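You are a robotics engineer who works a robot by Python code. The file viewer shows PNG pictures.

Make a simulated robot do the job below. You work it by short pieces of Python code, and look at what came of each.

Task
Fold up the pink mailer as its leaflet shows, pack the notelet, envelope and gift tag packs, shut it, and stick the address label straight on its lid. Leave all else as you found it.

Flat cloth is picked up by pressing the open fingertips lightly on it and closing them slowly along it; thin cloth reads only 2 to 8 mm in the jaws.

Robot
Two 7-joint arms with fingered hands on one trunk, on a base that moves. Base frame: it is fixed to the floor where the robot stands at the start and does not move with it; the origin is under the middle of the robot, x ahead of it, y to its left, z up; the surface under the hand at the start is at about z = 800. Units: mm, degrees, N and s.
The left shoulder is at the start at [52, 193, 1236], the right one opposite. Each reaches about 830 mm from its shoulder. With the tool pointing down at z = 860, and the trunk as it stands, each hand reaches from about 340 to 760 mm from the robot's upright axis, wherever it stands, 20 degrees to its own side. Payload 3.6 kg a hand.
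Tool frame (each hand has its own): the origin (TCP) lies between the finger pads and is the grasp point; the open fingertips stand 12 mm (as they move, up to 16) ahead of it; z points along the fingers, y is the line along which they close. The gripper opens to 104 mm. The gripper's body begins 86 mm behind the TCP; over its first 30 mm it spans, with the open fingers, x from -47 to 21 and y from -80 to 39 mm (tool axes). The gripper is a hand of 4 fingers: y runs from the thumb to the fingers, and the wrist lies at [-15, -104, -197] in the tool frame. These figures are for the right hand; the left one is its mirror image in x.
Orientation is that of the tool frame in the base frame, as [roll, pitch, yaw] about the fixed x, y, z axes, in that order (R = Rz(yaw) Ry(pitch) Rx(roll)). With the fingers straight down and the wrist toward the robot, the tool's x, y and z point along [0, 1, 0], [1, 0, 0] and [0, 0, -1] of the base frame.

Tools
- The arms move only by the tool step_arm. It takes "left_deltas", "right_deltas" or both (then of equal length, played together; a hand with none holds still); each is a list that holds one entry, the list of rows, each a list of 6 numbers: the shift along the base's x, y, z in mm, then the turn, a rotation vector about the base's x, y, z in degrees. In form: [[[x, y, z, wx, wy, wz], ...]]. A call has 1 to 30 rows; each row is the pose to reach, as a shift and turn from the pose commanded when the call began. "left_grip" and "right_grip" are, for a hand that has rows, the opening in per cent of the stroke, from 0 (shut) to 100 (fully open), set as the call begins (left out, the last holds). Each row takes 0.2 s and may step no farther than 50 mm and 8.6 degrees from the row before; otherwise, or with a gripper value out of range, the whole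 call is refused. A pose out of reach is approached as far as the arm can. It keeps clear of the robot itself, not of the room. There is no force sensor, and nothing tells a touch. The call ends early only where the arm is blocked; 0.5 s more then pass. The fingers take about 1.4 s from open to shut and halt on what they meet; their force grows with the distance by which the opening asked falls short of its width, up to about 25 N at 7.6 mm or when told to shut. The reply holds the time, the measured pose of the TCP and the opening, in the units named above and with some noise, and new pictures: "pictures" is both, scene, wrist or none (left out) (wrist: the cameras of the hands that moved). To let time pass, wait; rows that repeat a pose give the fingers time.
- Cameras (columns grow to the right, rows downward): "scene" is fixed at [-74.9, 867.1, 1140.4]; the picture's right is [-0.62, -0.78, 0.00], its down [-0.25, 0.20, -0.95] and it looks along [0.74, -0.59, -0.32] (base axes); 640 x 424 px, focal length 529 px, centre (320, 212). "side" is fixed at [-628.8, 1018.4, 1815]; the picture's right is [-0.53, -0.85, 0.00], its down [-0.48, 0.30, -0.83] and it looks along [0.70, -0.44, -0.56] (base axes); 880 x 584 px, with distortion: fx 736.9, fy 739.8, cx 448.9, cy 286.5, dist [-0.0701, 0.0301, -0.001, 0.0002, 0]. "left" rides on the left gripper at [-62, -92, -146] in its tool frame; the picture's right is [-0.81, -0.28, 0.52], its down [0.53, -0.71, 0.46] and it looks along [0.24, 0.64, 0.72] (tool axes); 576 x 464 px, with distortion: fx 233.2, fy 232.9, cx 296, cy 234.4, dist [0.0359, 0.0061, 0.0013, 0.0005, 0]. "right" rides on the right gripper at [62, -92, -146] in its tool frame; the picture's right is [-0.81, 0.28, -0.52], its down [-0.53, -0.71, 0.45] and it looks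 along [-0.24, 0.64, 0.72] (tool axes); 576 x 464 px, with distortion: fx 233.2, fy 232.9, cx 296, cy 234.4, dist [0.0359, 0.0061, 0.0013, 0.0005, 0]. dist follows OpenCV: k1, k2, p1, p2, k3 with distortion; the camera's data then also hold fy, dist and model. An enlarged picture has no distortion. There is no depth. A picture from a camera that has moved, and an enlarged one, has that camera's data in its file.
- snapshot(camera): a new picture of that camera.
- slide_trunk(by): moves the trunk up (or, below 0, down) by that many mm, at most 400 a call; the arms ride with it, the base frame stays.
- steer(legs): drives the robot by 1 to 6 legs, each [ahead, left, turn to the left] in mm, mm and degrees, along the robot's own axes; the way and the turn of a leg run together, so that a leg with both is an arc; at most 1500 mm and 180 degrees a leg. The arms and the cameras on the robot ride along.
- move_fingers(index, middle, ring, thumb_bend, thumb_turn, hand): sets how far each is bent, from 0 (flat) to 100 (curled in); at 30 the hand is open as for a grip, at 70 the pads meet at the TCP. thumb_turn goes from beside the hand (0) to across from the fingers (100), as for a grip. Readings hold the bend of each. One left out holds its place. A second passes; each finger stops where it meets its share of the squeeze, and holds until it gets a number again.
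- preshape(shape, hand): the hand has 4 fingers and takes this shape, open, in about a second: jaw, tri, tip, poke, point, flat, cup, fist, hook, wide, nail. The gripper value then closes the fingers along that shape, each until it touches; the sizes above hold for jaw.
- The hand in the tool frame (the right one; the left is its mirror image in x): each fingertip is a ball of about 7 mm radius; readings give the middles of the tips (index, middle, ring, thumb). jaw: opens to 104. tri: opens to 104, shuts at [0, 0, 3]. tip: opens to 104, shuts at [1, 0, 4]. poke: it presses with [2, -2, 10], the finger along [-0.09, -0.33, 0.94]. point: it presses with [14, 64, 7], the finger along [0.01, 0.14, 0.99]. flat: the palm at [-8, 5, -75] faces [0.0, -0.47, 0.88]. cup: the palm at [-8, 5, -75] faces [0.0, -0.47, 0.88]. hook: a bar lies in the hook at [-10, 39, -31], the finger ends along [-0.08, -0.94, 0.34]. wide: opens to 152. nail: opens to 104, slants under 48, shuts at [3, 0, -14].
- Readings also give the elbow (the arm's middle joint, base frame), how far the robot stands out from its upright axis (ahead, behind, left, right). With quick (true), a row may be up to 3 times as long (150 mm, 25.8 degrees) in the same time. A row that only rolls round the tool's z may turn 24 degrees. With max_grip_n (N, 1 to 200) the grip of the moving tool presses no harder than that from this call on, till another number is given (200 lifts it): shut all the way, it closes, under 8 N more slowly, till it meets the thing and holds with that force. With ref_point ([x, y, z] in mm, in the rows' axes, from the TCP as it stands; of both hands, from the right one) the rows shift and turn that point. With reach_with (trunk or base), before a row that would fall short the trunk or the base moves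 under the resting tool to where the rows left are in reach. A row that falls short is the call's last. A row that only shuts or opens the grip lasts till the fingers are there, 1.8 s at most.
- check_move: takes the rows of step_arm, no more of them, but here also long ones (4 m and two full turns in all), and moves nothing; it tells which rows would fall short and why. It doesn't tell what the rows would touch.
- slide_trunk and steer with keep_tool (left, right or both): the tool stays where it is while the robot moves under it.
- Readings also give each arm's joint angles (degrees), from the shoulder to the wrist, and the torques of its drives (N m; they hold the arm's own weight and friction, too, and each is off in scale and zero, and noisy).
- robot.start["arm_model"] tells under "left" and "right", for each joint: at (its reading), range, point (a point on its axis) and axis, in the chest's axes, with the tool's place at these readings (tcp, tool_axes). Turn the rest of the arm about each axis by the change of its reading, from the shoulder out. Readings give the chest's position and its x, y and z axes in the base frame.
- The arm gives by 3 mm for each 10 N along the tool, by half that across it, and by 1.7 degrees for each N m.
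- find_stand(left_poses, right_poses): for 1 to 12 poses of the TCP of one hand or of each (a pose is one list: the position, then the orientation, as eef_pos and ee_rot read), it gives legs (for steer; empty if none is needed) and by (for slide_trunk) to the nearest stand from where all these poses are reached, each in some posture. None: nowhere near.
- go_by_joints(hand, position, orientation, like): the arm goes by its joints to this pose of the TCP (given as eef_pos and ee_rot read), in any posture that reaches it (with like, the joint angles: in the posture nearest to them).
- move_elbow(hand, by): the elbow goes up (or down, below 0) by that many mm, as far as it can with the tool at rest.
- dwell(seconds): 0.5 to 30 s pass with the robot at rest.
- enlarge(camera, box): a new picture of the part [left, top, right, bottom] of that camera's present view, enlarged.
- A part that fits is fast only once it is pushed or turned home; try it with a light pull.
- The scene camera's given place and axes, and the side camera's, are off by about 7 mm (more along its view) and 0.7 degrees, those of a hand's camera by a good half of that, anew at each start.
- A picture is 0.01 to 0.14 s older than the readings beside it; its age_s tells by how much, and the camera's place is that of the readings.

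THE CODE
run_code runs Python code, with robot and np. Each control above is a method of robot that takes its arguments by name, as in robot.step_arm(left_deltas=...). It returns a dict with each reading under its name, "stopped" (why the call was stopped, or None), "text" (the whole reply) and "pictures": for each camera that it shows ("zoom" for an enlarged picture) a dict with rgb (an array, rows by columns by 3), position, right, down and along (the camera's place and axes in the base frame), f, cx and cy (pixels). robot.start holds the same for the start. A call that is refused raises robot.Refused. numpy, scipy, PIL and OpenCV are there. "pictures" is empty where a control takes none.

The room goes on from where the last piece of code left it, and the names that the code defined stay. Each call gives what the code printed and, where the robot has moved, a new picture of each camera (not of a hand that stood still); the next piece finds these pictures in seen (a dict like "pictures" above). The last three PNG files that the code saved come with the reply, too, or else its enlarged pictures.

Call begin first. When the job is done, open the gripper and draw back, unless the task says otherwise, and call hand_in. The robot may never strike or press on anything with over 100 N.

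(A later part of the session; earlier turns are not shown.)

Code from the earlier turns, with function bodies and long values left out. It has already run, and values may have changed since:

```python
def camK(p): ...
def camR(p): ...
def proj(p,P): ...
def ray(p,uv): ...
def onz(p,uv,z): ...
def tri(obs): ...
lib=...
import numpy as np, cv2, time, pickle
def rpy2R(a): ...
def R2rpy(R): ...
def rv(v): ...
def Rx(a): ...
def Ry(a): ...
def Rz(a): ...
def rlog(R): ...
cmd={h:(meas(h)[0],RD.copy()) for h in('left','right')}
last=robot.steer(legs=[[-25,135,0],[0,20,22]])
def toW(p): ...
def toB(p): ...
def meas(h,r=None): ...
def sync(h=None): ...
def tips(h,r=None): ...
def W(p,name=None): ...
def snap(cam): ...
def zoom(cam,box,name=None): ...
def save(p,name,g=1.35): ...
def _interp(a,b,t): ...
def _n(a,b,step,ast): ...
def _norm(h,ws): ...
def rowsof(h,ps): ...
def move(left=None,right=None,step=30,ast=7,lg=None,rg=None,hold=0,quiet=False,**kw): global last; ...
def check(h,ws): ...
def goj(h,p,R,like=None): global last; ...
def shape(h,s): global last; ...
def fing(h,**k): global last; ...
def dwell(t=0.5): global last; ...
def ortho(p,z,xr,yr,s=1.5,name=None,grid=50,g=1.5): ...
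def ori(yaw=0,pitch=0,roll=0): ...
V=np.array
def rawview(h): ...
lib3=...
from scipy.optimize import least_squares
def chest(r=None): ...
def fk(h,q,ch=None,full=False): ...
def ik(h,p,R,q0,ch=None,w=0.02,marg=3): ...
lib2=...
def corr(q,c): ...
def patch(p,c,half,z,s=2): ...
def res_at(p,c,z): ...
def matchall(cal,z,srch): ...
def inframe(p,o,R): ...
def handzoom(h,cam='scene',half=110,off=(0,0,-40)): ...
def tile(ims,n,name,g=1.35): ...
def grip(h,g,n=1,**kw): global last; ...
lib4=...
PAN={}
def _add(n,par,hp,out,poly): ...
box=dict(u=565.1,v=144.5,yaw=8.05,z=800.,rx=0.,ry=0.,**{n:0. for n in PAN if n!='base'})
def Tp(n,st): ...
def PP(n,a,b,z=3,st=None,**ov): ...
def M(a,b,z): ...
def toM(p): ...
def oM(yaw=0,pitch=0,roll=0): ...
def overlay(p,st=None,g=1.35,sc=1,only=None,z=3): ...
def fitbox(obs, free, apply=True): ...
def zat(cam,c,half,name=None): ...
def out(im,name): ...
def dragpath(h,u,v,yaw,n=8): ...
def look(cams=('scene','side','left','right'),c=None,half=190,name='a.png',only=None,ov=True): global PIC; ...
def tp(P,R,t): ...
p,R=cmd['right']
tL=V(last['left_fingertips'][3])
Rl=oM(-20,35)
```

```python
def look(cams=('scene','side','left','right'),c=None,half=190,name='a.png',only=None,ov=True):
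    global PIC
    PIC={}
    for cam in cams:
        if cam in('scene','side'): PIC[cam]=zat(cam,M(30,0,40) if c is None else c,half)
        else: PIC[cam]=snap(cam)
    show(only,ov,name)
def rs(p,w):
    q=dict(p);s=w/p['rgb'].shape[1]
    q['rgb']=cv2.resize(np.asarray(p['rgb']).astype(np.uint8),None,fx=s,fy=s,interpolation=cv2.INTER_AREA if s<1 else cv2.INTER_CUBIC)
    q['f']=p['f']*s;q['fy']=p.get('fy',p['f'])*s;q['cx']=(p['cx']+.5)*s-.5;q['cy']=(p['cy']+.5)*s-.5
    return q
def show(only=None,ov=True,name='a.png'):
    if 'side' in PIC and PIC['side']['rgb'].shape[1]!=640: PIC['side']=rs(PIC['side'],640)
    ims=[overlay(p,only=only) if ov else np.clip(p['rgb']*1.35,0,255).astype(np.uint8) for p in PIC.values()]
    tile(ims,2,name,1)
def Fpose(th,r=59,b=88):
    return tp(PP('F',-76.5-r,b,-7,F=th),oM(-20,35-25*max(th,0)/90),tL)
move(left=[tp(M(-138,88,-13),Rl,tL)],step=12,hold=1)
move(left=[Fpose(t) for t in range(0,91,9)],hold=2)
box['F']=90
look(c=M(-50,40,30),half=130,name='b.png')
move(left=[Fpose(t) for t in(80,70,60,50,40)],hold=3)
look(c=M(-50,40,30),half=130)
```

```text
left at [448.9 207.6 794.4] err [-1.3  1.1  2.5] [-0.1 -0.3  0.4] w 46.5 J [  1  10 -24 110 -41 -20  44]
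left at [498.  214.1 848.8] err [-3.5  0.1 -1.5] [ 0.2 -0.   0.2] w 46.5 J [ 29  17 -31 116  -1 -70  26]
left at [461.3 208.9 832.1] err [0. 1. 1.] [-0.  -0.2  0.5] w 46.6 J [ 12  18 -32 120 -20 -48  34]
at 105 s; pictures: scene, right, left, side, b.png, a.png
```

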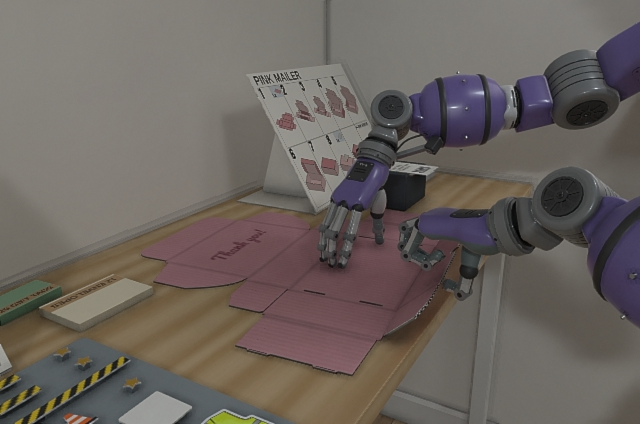

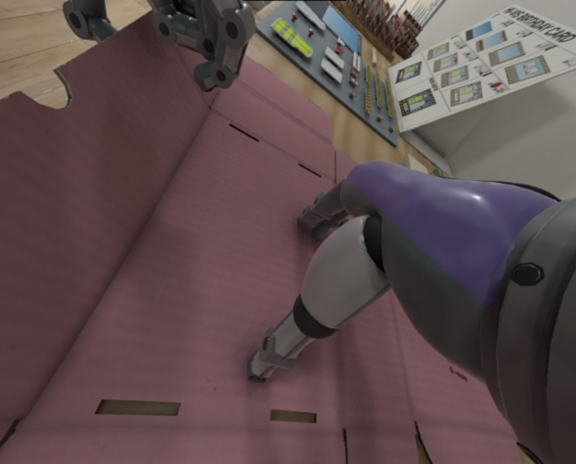

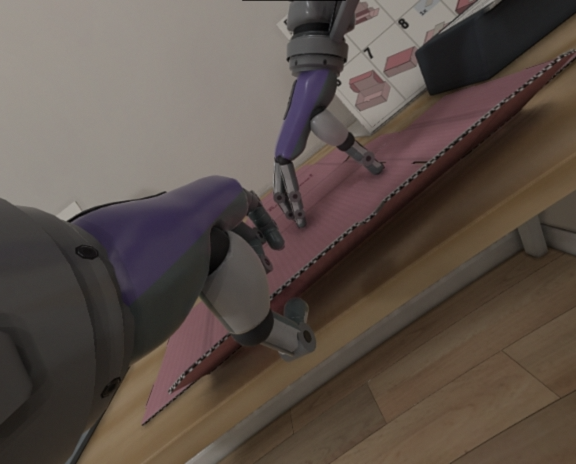

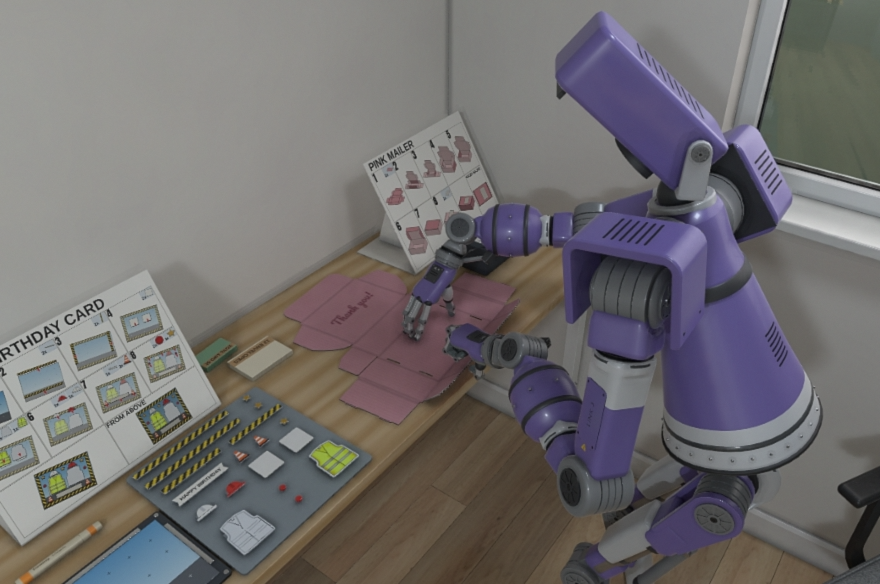

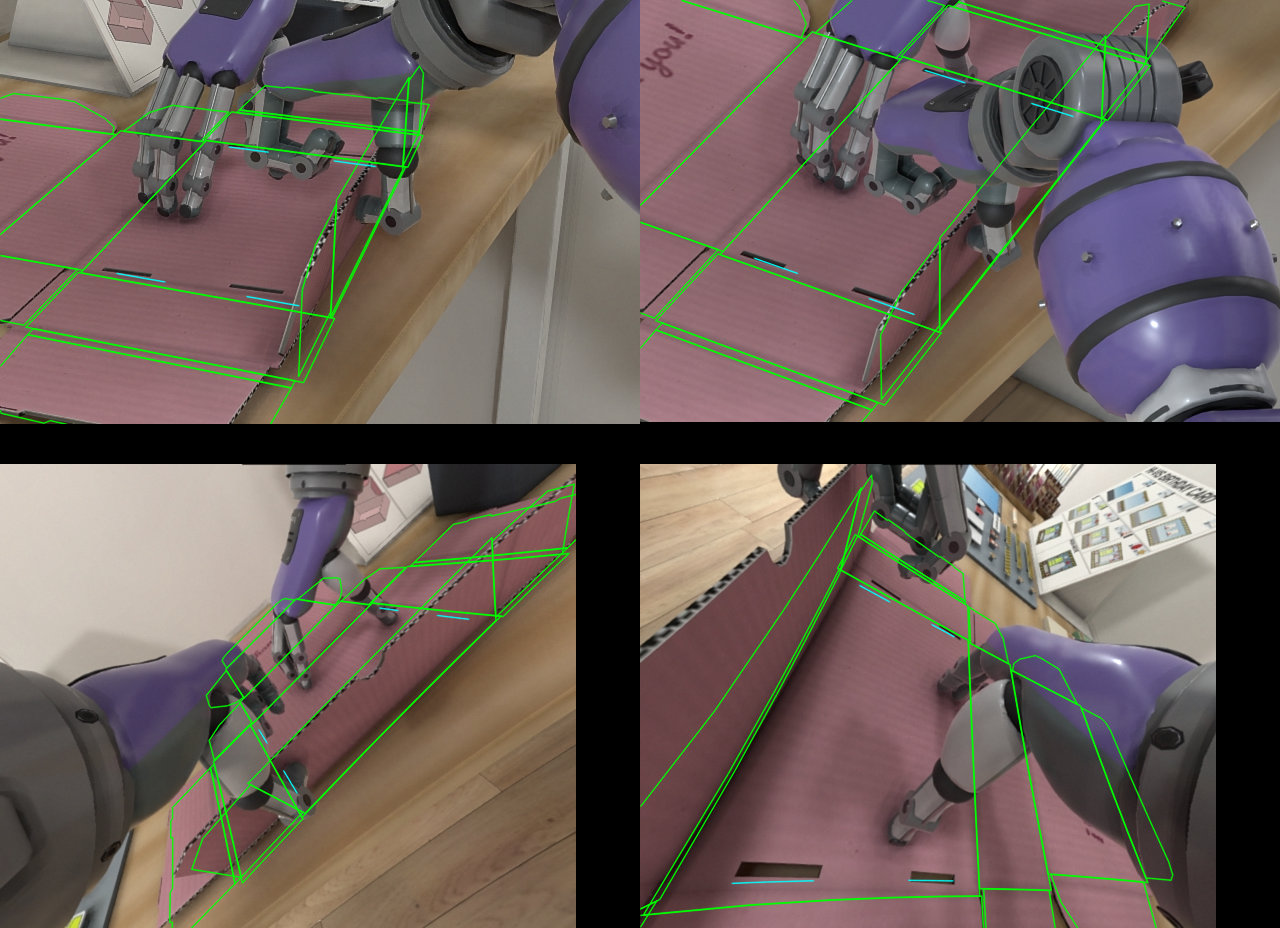

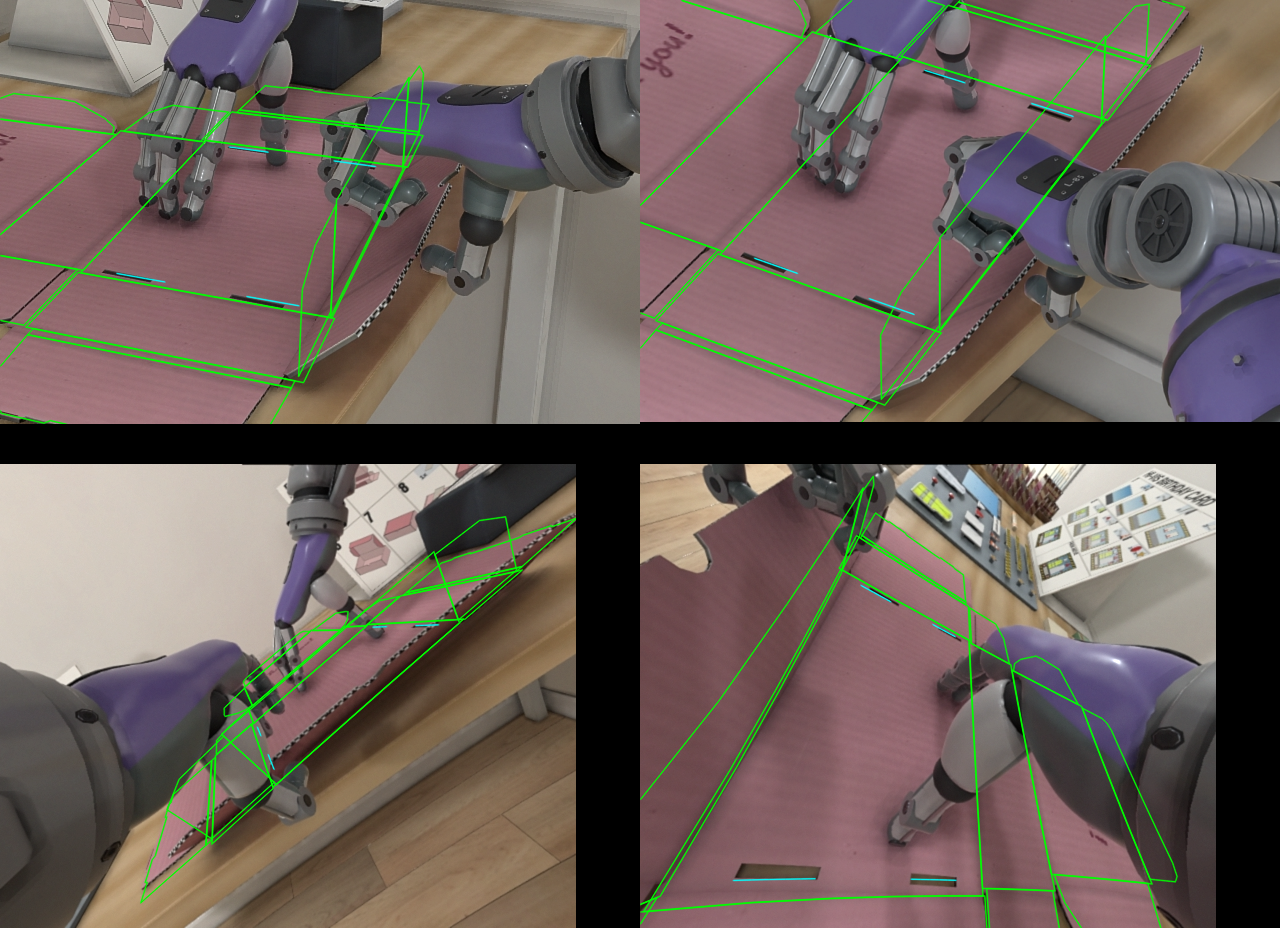

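```python
lib5=r'''
from matplotlib.path import Path as _P
'''
lib5=r'''
def _inpoly(poly,pts):
    x,y=pts[:,0],pts[:,1];ins=np.zeros(len(pts),bool);n=len(poly)
    for i in range(n):
        x1,y1=poly[i];x2,y2=poly[(i+1)%n]
        if y1!=y2: ins^=((y1>y)!=(y2>y))&(x<(x2-x1)*(y-y1)/(y2-y1)+x1)
    return ins
SAMP={}
for n,q in PAN.items():
    P=q['poly'];pts=[];ins=[]
    loops=[(P,1)]
    if n=='base': loops=[(V([(a-15.5,b-2.3),(a+15.5,b-2.3),(a+15.5,b+2.3),(a-15.5,b+2.3)]),-1) for a in(-40.5,40.5) for b in(-112,112)]
    for P,sg in loops:
        for i in range(len(P)):
            A_,B_=P[i],P[(i+1)%len(P)];L=np.linalg.norm(B_-A_)
            if L<4: continue
            nr=V([-(B_-A_)[1],(B_-A_)[0]])/L
            if _inpoly(P,((A_+B_)/2+nr*.3)[None])[0]!=(sg>0): nr=-nr
            k=max(1,int(L/(7 if n!='base' else 4)))
            for t in (np.arange(k)+.5)/k:
                x=A_+(B_-A_)*t
                if n!='base' and any(_inpoly(PAN[m]['poly'],(x-nr*.7)[None])[0] for m in PAN if m!=n): continue
                if n=='F' and abs(x[1])<12: continue
                pts.append(x);ins.append(nr)
    SAMP[n]=(V(pts).reshape(-1,2),V(ins).reshape(-1,2))
def _pink(c): return (c[...,0]>1.22*c[...,1])&(c[...,2]>0.93*c[...,1])&(c[...,0]>1.08*c[...,2])&(c[...,0]>25)
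def _bil(im,uv):
    sh=uv.shape[:-1];u=uv.reshape(-1,2).astype(np.float32)
    return cv2.remap(im,u[:,0][None],u[:,1][None],cv2.INTER_LINEAR)[0].reshape(*sh,3)
def efit(free,pics=None,rng=(10,6,4,2.5),use=None,apply=True,verbose=True):
    pics=pics or list(PIC.values()); st=dict(box); x0=V([st[k] for k in free],float); x=x0.copy()
    ims=[cv2.GaussianBlur(np.asarray(p['rgb']).astype(np.float32),(0,0),.7) for p in pics]
    for R_ in rng:
        st.update(zip(free,x)); TT={n:Tp(n,st) for n in PAN}; ob=[]
        for p,im in zip(pics,ims):
            C=p['position'];H,Wd=im.shape[:2]
            for n,(pts,ins) in SAMP.items():
                if not len(pts) or (use and n not in use): continue
                R,t=TT[n];cl=(C-t)@R;z=3. if cl[2]>1.5 else 0.
                L=np.c_[pts,np.full(len(pts),z)];X=L@R.T+t;d=np.linalg.norm(X-C,axis=1)
                ok=abs(cl[2]-z)/d>0.17
                for m in PAN:
                    if m==n: continue
                    Rm,tm=TT[m];c0=(C-tm)@Rm-[0,0,1.5];x1=(X-tm)@Rm-[0,0,1.5]
                    with np.errstate(all='ignore'): s=c0[2]/(c0[2]-x1[:,2])
                    s=np.nan_to_num(s,nan=-1,posinf=-1,neginf=-1)
                    ok&=~((s>0)&(s<1-2/d)&_inpoly(PAN[m]['poly'],(c0+(x1-c0)*s[:,None])[:,:2]))
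                uv=proj(p,X);tg=proj(p,X+np.c_[-ins[:,1],ins[:,0],0*ins[:,0]]@R.T)-uv;iv=proj(p,X+np.c_[ins,0*ins[:,0]]@R.T)-uv
                nr=np.c_[-tg[:,1],tg[:,0]];nr/=np.linalg.norm(nr,axis=1,keepdims=True)+1e-9;nr*=np.sign((nr*iv).sum(1))[:,None]
                ok&=(uv[:,0]>8)&(uv[:,0]<Wd-8)&(uv[:,1]>8)&(uv[:,1]<H-8)
                if not ok.any(): continue
                L,uv,nr,d=L[ok],uv[ok],nr[ok],d[ok];ppm=p['f']/d
                rp=np.clip(R_*ppm,2,30);K=int(rp.max()*2)+6;s=np.arange(-K,K+1)*.5
                c=_bil(im,uv[:,None]+nr[:,None]*s[None,:,None]);lg=np.log(c+8)
                g=np.zeros(c.shape[:2]);g[:,2:-2]=np.linalg.norm(lg[:,4:]-lg[:,:-4],axis=2)
                pk=_pink(c);pin=np.zeros_like(pk);pin[:,:-9]=pk[:,4:-5]&pk[:,9:]
                br=np.zeros_like(pk);br[:,:-9]=np.linalg.norm(lg[:,9:]-lg[:,4:-5],axis=2)<0.6*g[:,:-9]
                sc=np.minimum(g,.5)*pin*br*(abs(s)[None]<=rp[:,None])*np.exp(-.5*(s[None]/rp[:,None])**2)
                mx=np.zeros_like(pk);mx[:,1:-1]=(g[:,1:-1]>=g[:,2:])&(g[:,1:-1]>=g[:,:-2]);sc*=mx
                j=sc.argmax(1);good=sc.max(1)>.08
                if good.any(): ob.append((p,n,L[good],(uv+nr*s[j][:,None])[good],nr[good],ppm[good]))
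        def f(x):
            s2=dict(st,**dict(zip(free,x)));T2={n:Tp(n,s2) for n in set(o[1] for o in ob)}
            return np.concatenate([((proj(p,L@T2[n][0].T+T2[n][1])-uv)*nr).sum(1)/np.maximum(ppm,.7) for p,n,L,uv,nr,ppm in ob]+[.03*(x-x0)])
        s=least_squares(f,x,loss='cauchy',f_scale=max(R_/4,.7),max_nfev=12);x=s.x
    cnt={};i=0
    for o in ob:
        r=s.fun[i:i+len(o[2])];i+=len(o[2]);c=cnt.setdefault(o[1],[0,0]);c[0]+=int((abs(r)<1.2).sum());c[1]+=len(r)
    if verbose: print({k:round(float(v),1) for k,v in zip(free,x)},{k:'%d/%d'%tuple(v) for k,v in cnt.items()})
    if apply: box.update({k:float(v) for k,v in zip(free,x)})
    return sum(c[0] for c in cnt.values())
def scan(k,vals,pics=None,use=None):
    best=[]
    for v in vals:
        box[k]=float(v);n=efit([k],pics,rng=(5,2.5),use=use or [k],verbose=False);best.append((n,round(box[k],1)))
    best.sort(reverse=True);box[k]=best[0][1];print(k,best[:4])
'''
exec(lib5)
box['F']=35
t=time.time()
efit(['u','v','yaw'],use=[n for n in PAN if n[0]!='F'])
scan('F',range(15,55,8),use=['F','FL','FR'])
efit(['u','v','yaw','F','FL','FR']);print(time.time()-t)
show()
```

```text
{'u': 569.2, 'v': 146.2, 'yaw': 6.0} {'base': '159/184', 'B': '3/4', 'BL': '33/33', 'SL': '34/43', 'TL': '4/4', 'IL': '40/51', 'BR': '18/20', 'SR': '18/19', 'TR': '2/2', 'IR': '14/28', 'WR': '23/39', 'Lid': '1/2', 'Tuck': '14/15', 'WL': '1/1'}
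F [(116, 43.3), (116, 43.2), (114, 43.0), (37, 41.9)]
{'u': 569.3, 'v': 146.2, 'yaw': 6.0, 'F': 43.0, 'FL': 0.2, 'FR': -0.6} {'base': '157/182', 'F': '54/56', 'B': '3/4', 'FL': '38/42', 'BL': '33/33', 'SL': '33/43', 'TL': '4/4', 'IL': '40/51', 'BR': '17/19', 'SR': '18/19', 'TR': '2/2', 'IR': '14/27', 'WR': '23/39', 'FR': '19/23', 'Lid': '1/2', 'Tuck': '14/15', 'WL': '1/1'}
7.0979533195495605
at 105 s; pictures: a.png
```

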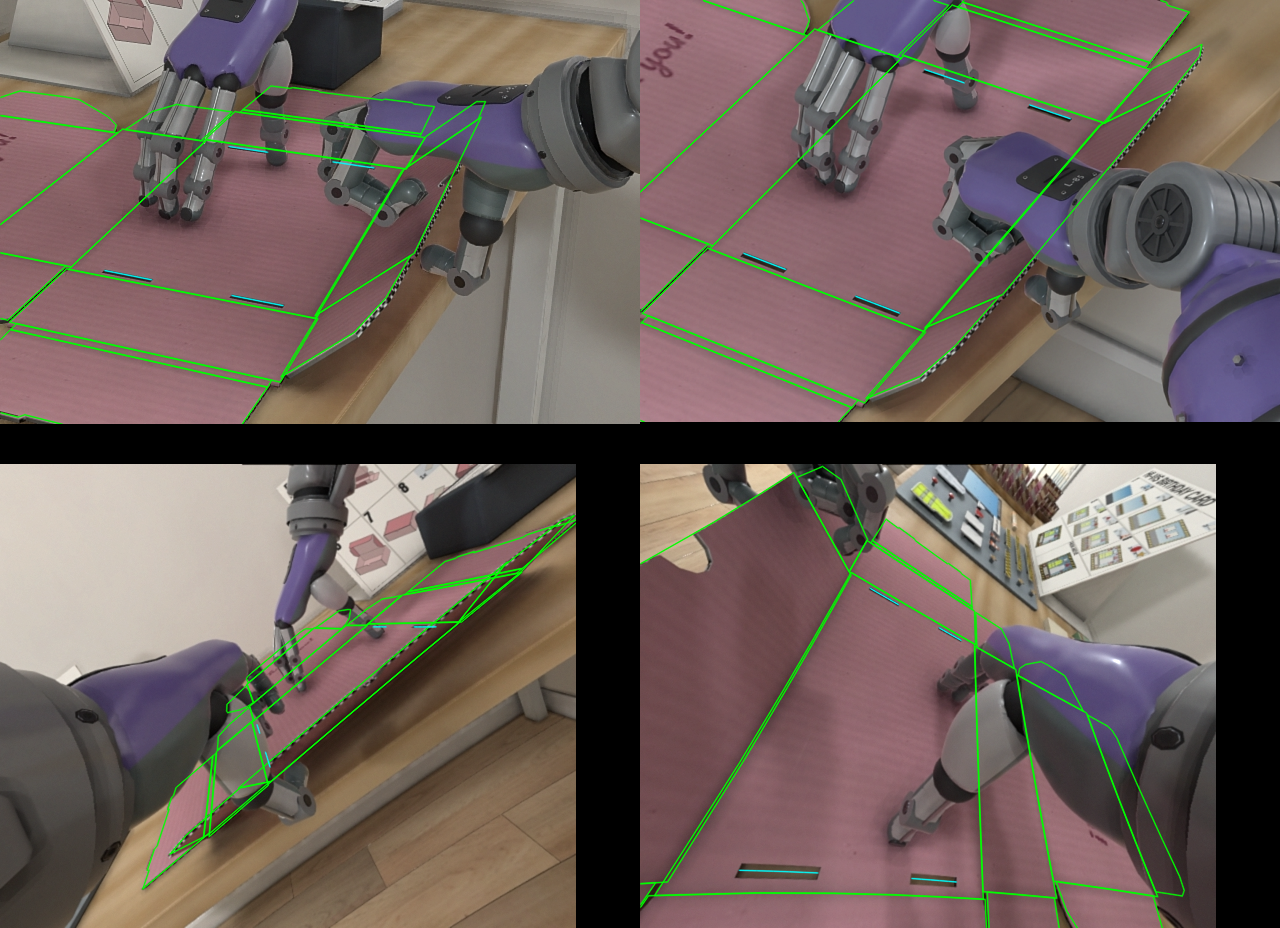

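```python
open('lib.py','w').write(lib+lib2+lib3+lib4+lib5)
p,R=cmd['right']
move(right=[(p+[0,0,20],R),(M(-6,-42,28),oM(84))],hold=1)
move(right=(M(-6,-42,5),oM(84)),step=8,hold=1)
def Fpose(th,r=57,b=90):
    return tp(PP('F',-76.5-r,b,-7,F=th),oM(-8,35-25*max(th,0)/90),tL)
move(left=[Fpose(t) for t in range(38,121,9)]+[Fpose(120)],hold=2)
box['F']=118
look(c=M(-50,40,30),half=130,name='b.png')
efit(['u','v','yaw','ry'],use=[n for n in PAN if n[0]!='F']);scan('F',range(100,131,8),use=['F','FL','FR']);show(name='b.png')
move(left=[Fpose(t) for t in(110,100,90,80,70)],hold=3)
look(c=M(-50,40,30),half=130); box['F']=87;box['ry']=0
efit(['u','v','yaw'],use=[n for n in PAN if n[0]!='F']);scan('F',range(70,105,8),use=['F','FL','FR']);show()
```

```text
right at [566.8 103.9 828.6] err [-0.9  0.1  0.6] [-0.1 -0.2 -0.2] w 98.9 J [ 69  19 -49  63  78 -72 -66]
right at [567.3 103.5 811.5] err [-0.4 -0.4  6.5] [ 1.3 -0.5 -0.1] w 97.3 J [ 68  18 -48  59  79 -71 -70]
left at [534.7 231.1 841.2] err [-1.6  1.   1. ] [ 0.3 -0.1  0.2] w 46.2 J [ 38  13 -30 106   0 -80  31]
{'u': 572.2, 'v': 148.8, 'yaw': 4.6, 'ry': 0.0} {'base': '72/78', 'B': '2/3', 'BL': '19/19', 'SL': '47/56', 'TL': '3/3', 'IL': '16/17', 'BR': '16/16', 'SR': '13/20', 'IR': '29/29', 'WR': '18/29', 'TR': '2/2', 'Lid': '1/1', 'Tuck': '27/27', 'WL': '5/5'}
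F [(183, 116.1), (174, 115.7), (154, 116.4), (11, 99.3)]
left at [494.3 229.3 845. ] err [-1.3 -0.2 -0.4] [-0.  -0.   0.3] w 47.0 J [ 24  17 -32 118 -14 -67  37]
{'u': 572.2, 'v': 148.7, 'yaw': 4.5} {'base': '129/133', 'B': '2/4', 'BL': '20/20', 'SL': '33/40', 'TL': '4/6', 'IL': '34/45', 'BR': '26/28', 'WR': '27/43', 'IR': '20/20', 'Lid': '0/1', 'Tuck': '30/30', 'WL': '3/6', 'SR': '3/9', 'TR': '1/1'}
F [(118, 84.4), (113, 84.1), (14, 92.1), (13, 100.7)]
at 115 s; pictures: scene, right, left, side, b.png, a.png
```

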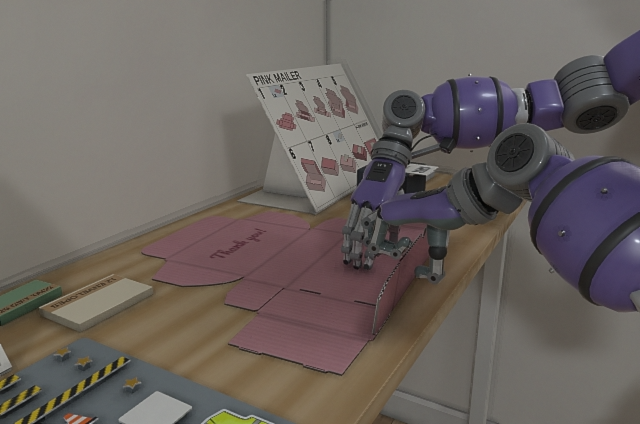

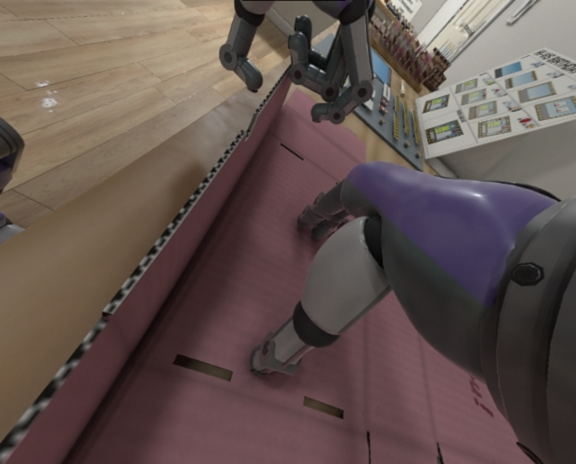

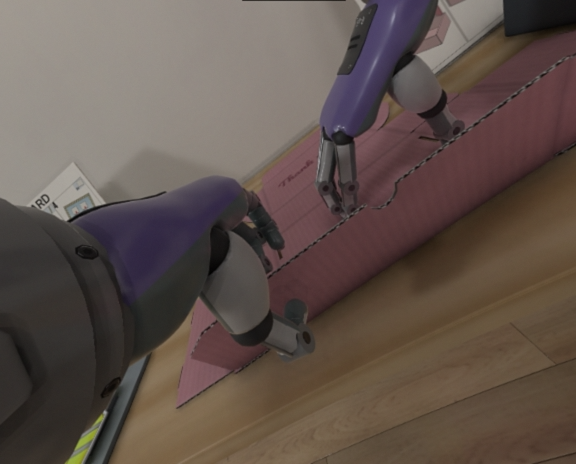

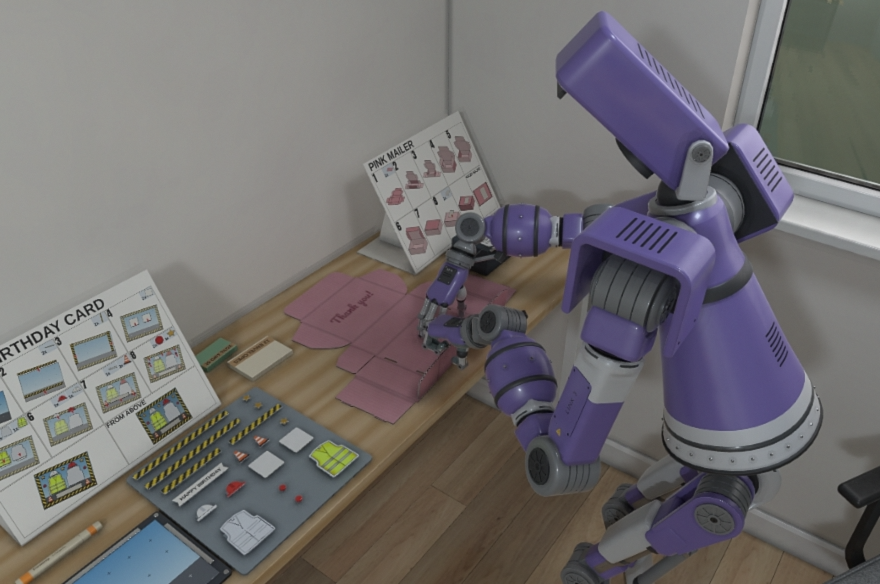

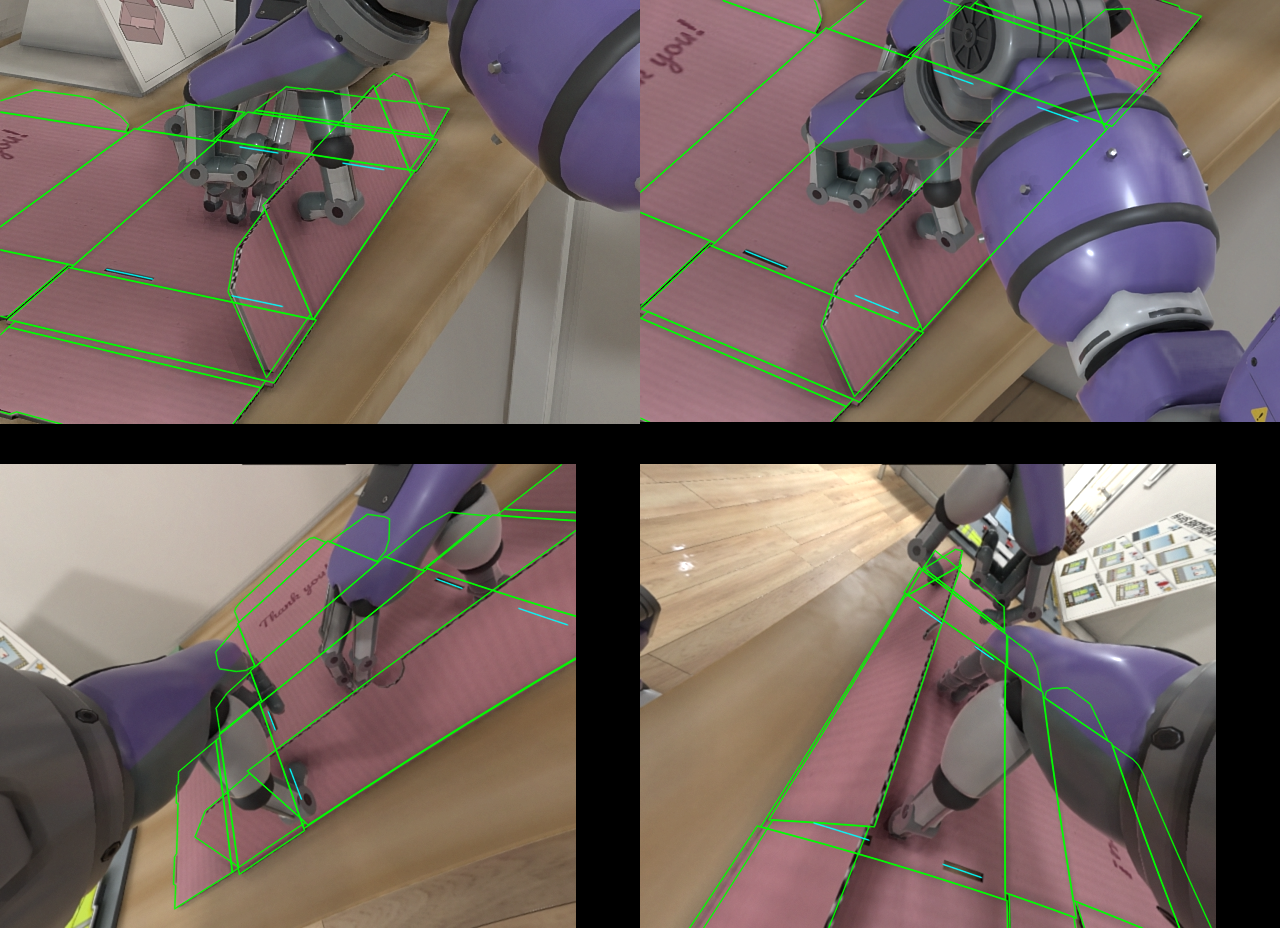

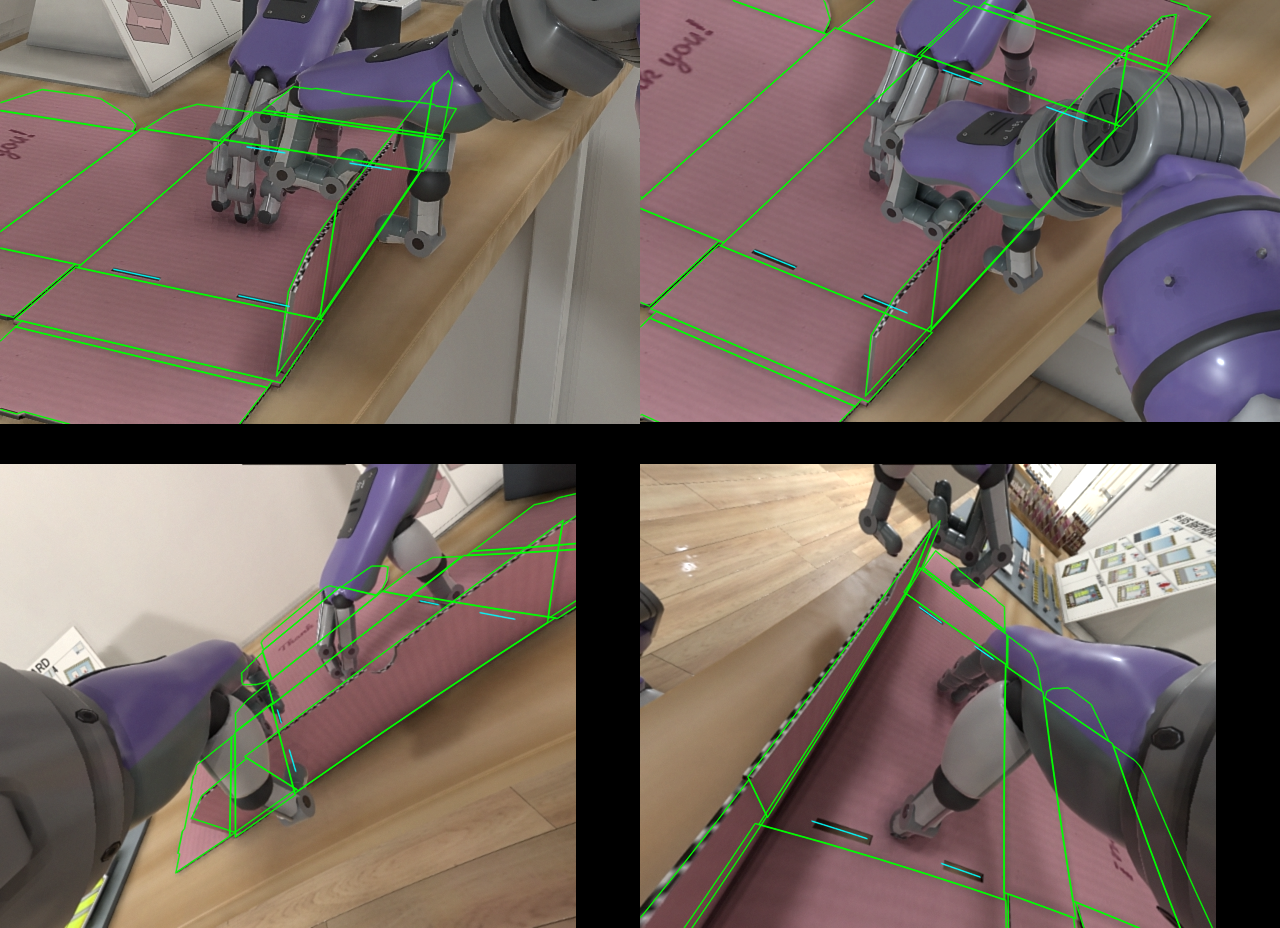

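```python
move(left=[Fpose(t) for t in (85,95,105,113,119,122)],hold=2)
box['F']=121
look(c=M(-50,40,30),half=130)
efit(['u','v','yaw','F'])
move(left=[Fpose(t) for t in(110,100,90,80,70)],hold=3)
look(c=M(-50,40,30),half=130); box['F']=89
efit(['u','v','yaw','F'])
dwell(20)
look(c=M(-50,40,30),half=130)
efit(['u','v','yaw','F']);show()
```

```text
left at [541.4 234.3 839.8] err [-1.7  0.7  0.7] [-0.1  0.1  0.4] w 46.1 J [ 39  13 -29 104   3 -79  29]
{'u': 572.3, 'v': 148.8, 'yaw': 4.6, 'F': 125.5} {'base': '48/61', 'F': '53/84', 'B': '2/2', 'FL': '53/76', 'BL': '21/21', 'SL': '37/40', 'TL': '4/4', 'IL': '20/24', 'FR': '32/39', 'BR': '9/9', 'SR': '13/19', 'IR': '26/26', 'WR': '19/31', 'TR': '1/1', 'Lid': '0/1', 'Tuck': '39/42', 'WL': '0/4'}
left at [494.7 228.9 844.8] err [-1.  -0.5 -0.5] [ 0.2 -0.1  0.5] w 46.9 J [ 24  18 -33 118 -14 -67  37]
{'u': 572.2, 'v': 149.3, 'yaw': 4.6, 'F': 85.7} {'base': '130/139', 'F': '53/56', 'B': '3/4', 'FL': '54/61', 'BL': '20/20', 'SL': '40/42', 'TL': '4/6', 'IL': '34/41', 'BR': '22/28', 'WR': '24/43', 'FR': '16/17', 'IR': '21/22', 'Lid': '0/1', 'Tuck': '31/32', 'WL': '4/6', 'SR': '4/8', 'TR': '1/1'}
{'u': 572.3, 'v': 149.0, 'yaw': 4.6, 'F': 85.6} {'base': '130/137', 'F': '53/56', 'B': '4/4', 'FL': '54/60', 'BL': '21/21', 'SL': '41/43', 'TL': '5/6', 'IL': '34/39', 'BR': '23/28', 'WR': '24/42', 'FR': '16/17', 'IR': '21/23', 'Lid': '1/1', 'Tuck': '31/33', 'WL': '4/6', 'SR': '3/7', 'TR': '1/1'}
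at 146 s; pictures: scene, side, a.png
```

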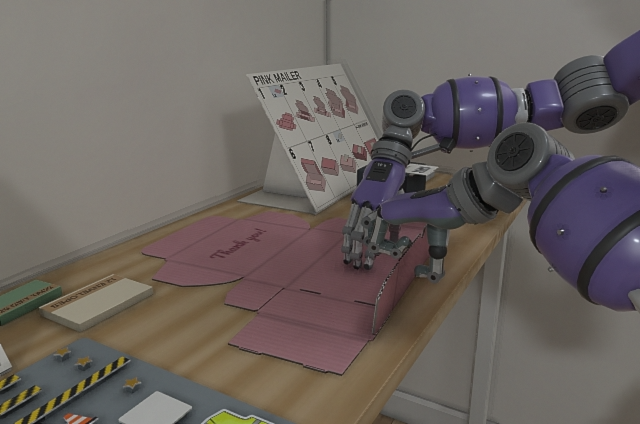

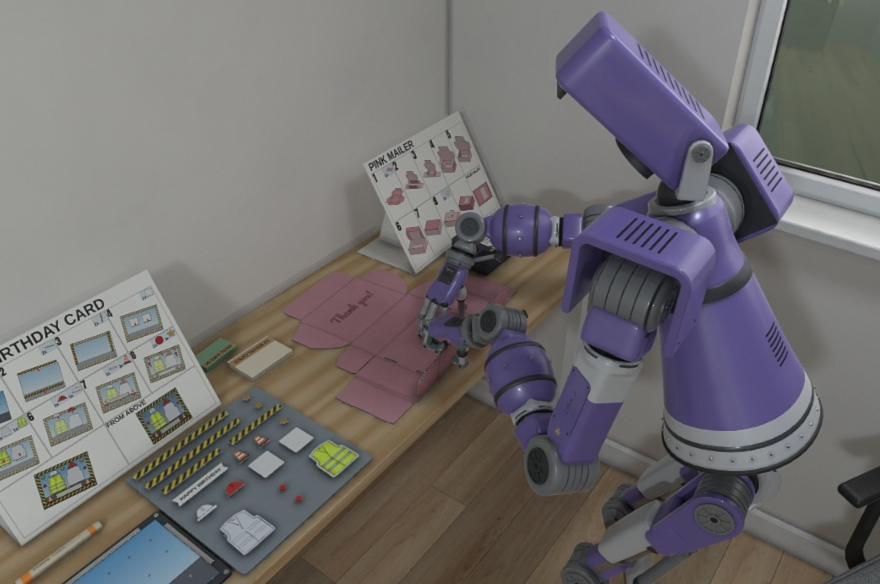

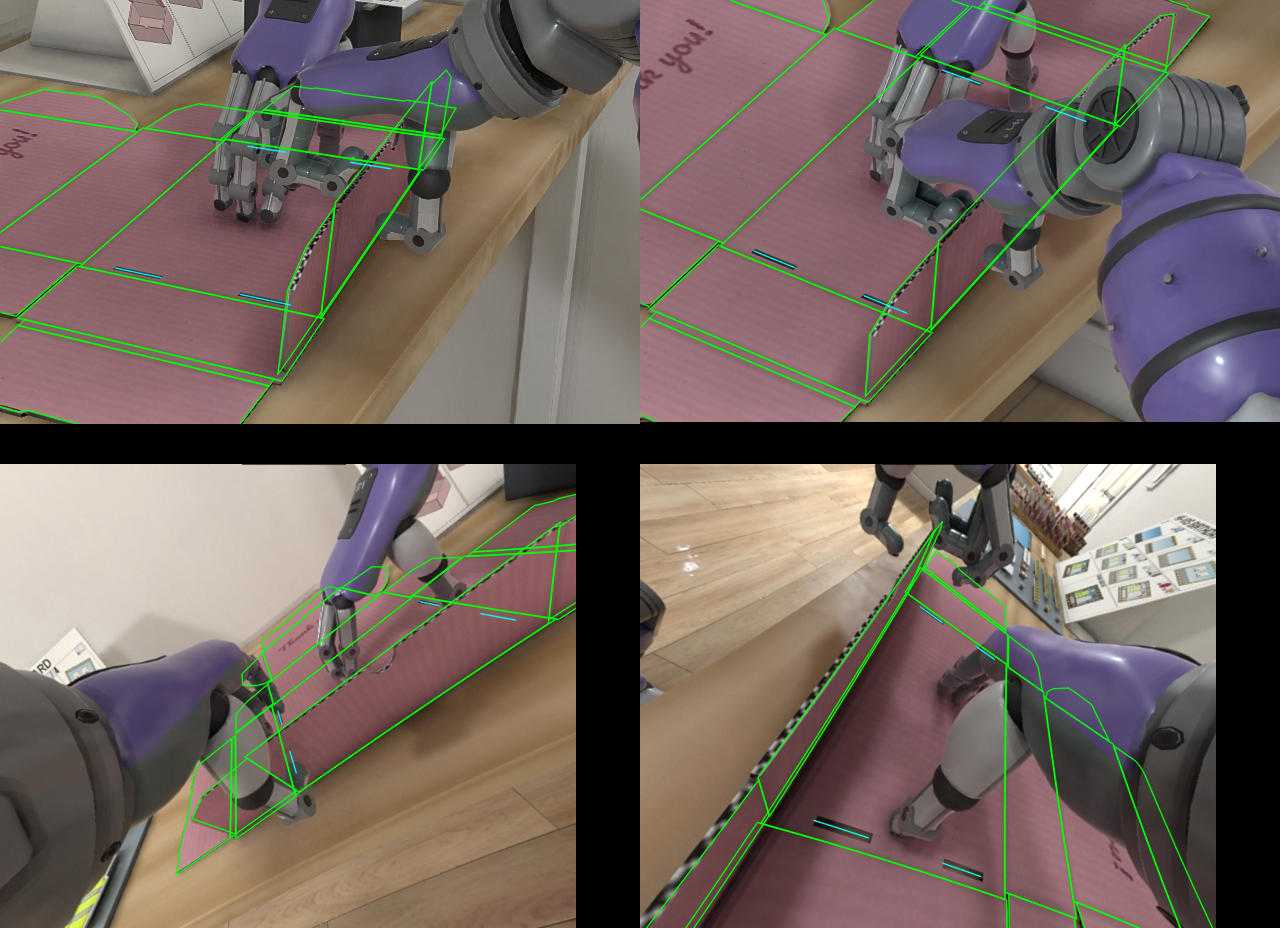

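```python
p,R=cmd['right']
move(right=[(p+[0,0,22],R),(M(18,-42,28),oM(84))],hold=1,rg=100)
move(right=(M(18,-42,7),oM(84)),step=8,hold=1)
move(left=[Fpose(t) for t in (85,95,105,113,120,126,131)],hold=2)
box['F']=130
look(c=M(-50,40,30),half=130)
efit(['u','v','yaw'],use=[n for n in PAN if n[0]!='F']);scan('F',range(122,138,3),use=['F','FL','FR']);show(name='b.png')
move(left=[Fpose(t) for t in(120,110,100,90,80,70)],hold=3)
look(c=M(-50,40,30),half=130); box['F']=89
efit(['u','v','yaw'],use=[n for n in PAN if n[0]!='F']);scan('F',range(82,103,4),use=['F','FL','FR'])
```

```text
right at [592.7 108.2 827.8] err [-1.  -0.4 -0.2] [-0.1  0.1  0.1] w 96.3 J [ 73  14 -48  52  78 -72 -70]
right at [594.9 108.1 811.8] err [ 1.3 -0.5  4.8] [ 1.2 -0.3  0.1] w 95.1 J [ 73  13 -48  47  79 -71 -75]
left at [549.9 234.4 834.6] err [-0.5 -0.2  1.1] [0.1 0.  0.3] w 46.8 J [ 41  12 -29 100   4 -80  28]
{'u': 574.8, 'v': 150.6, 'yaw': 3.7} {'base': '80/89', 'B': '3/3', 'BL': '19/19', 'SL': '43/46', 'TL': '4/4', 'IL': '21/28', 'BR': '17/19', 'SR': '21/25', 'TR': '2/3', 'IR': '25/28', 'WR': '21/32', 'Lid': '0/1', 'Tuck': '38/39', 'WL': '6/6'}
F [(202, 129.6), (200, 129.5), (198, 129.8), (198, 129.8)]
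left at [501.5 232.6 847.2] err [2.1 0.2 1.9] [ 0.2 -0.6  0.5] w 46.6 J [ 24  18 -32 118 -12 -66  36]
{'u': 574.7, 'v': 150.3, 'yaw': 3.7} {'base': '136/141', 'B': '3/4', 'BL': '20/20', 'SL': '41/48', 'TL': '6/7', 'IL': '51/56', 'BR': '25/30', 'SR': '10/11', 'WR': '26/44', 'IR': '18/22', 'Lid': '0/1', 'Tuck': '27/28', 'WL': '4/6', 'TR': '1/1'}
F [(123, 87.7), (122, 87.5), (121, 88.0), (105, 88.5)]
at 158 s; pictures: scene, right, left, side, b.png, a.png
```

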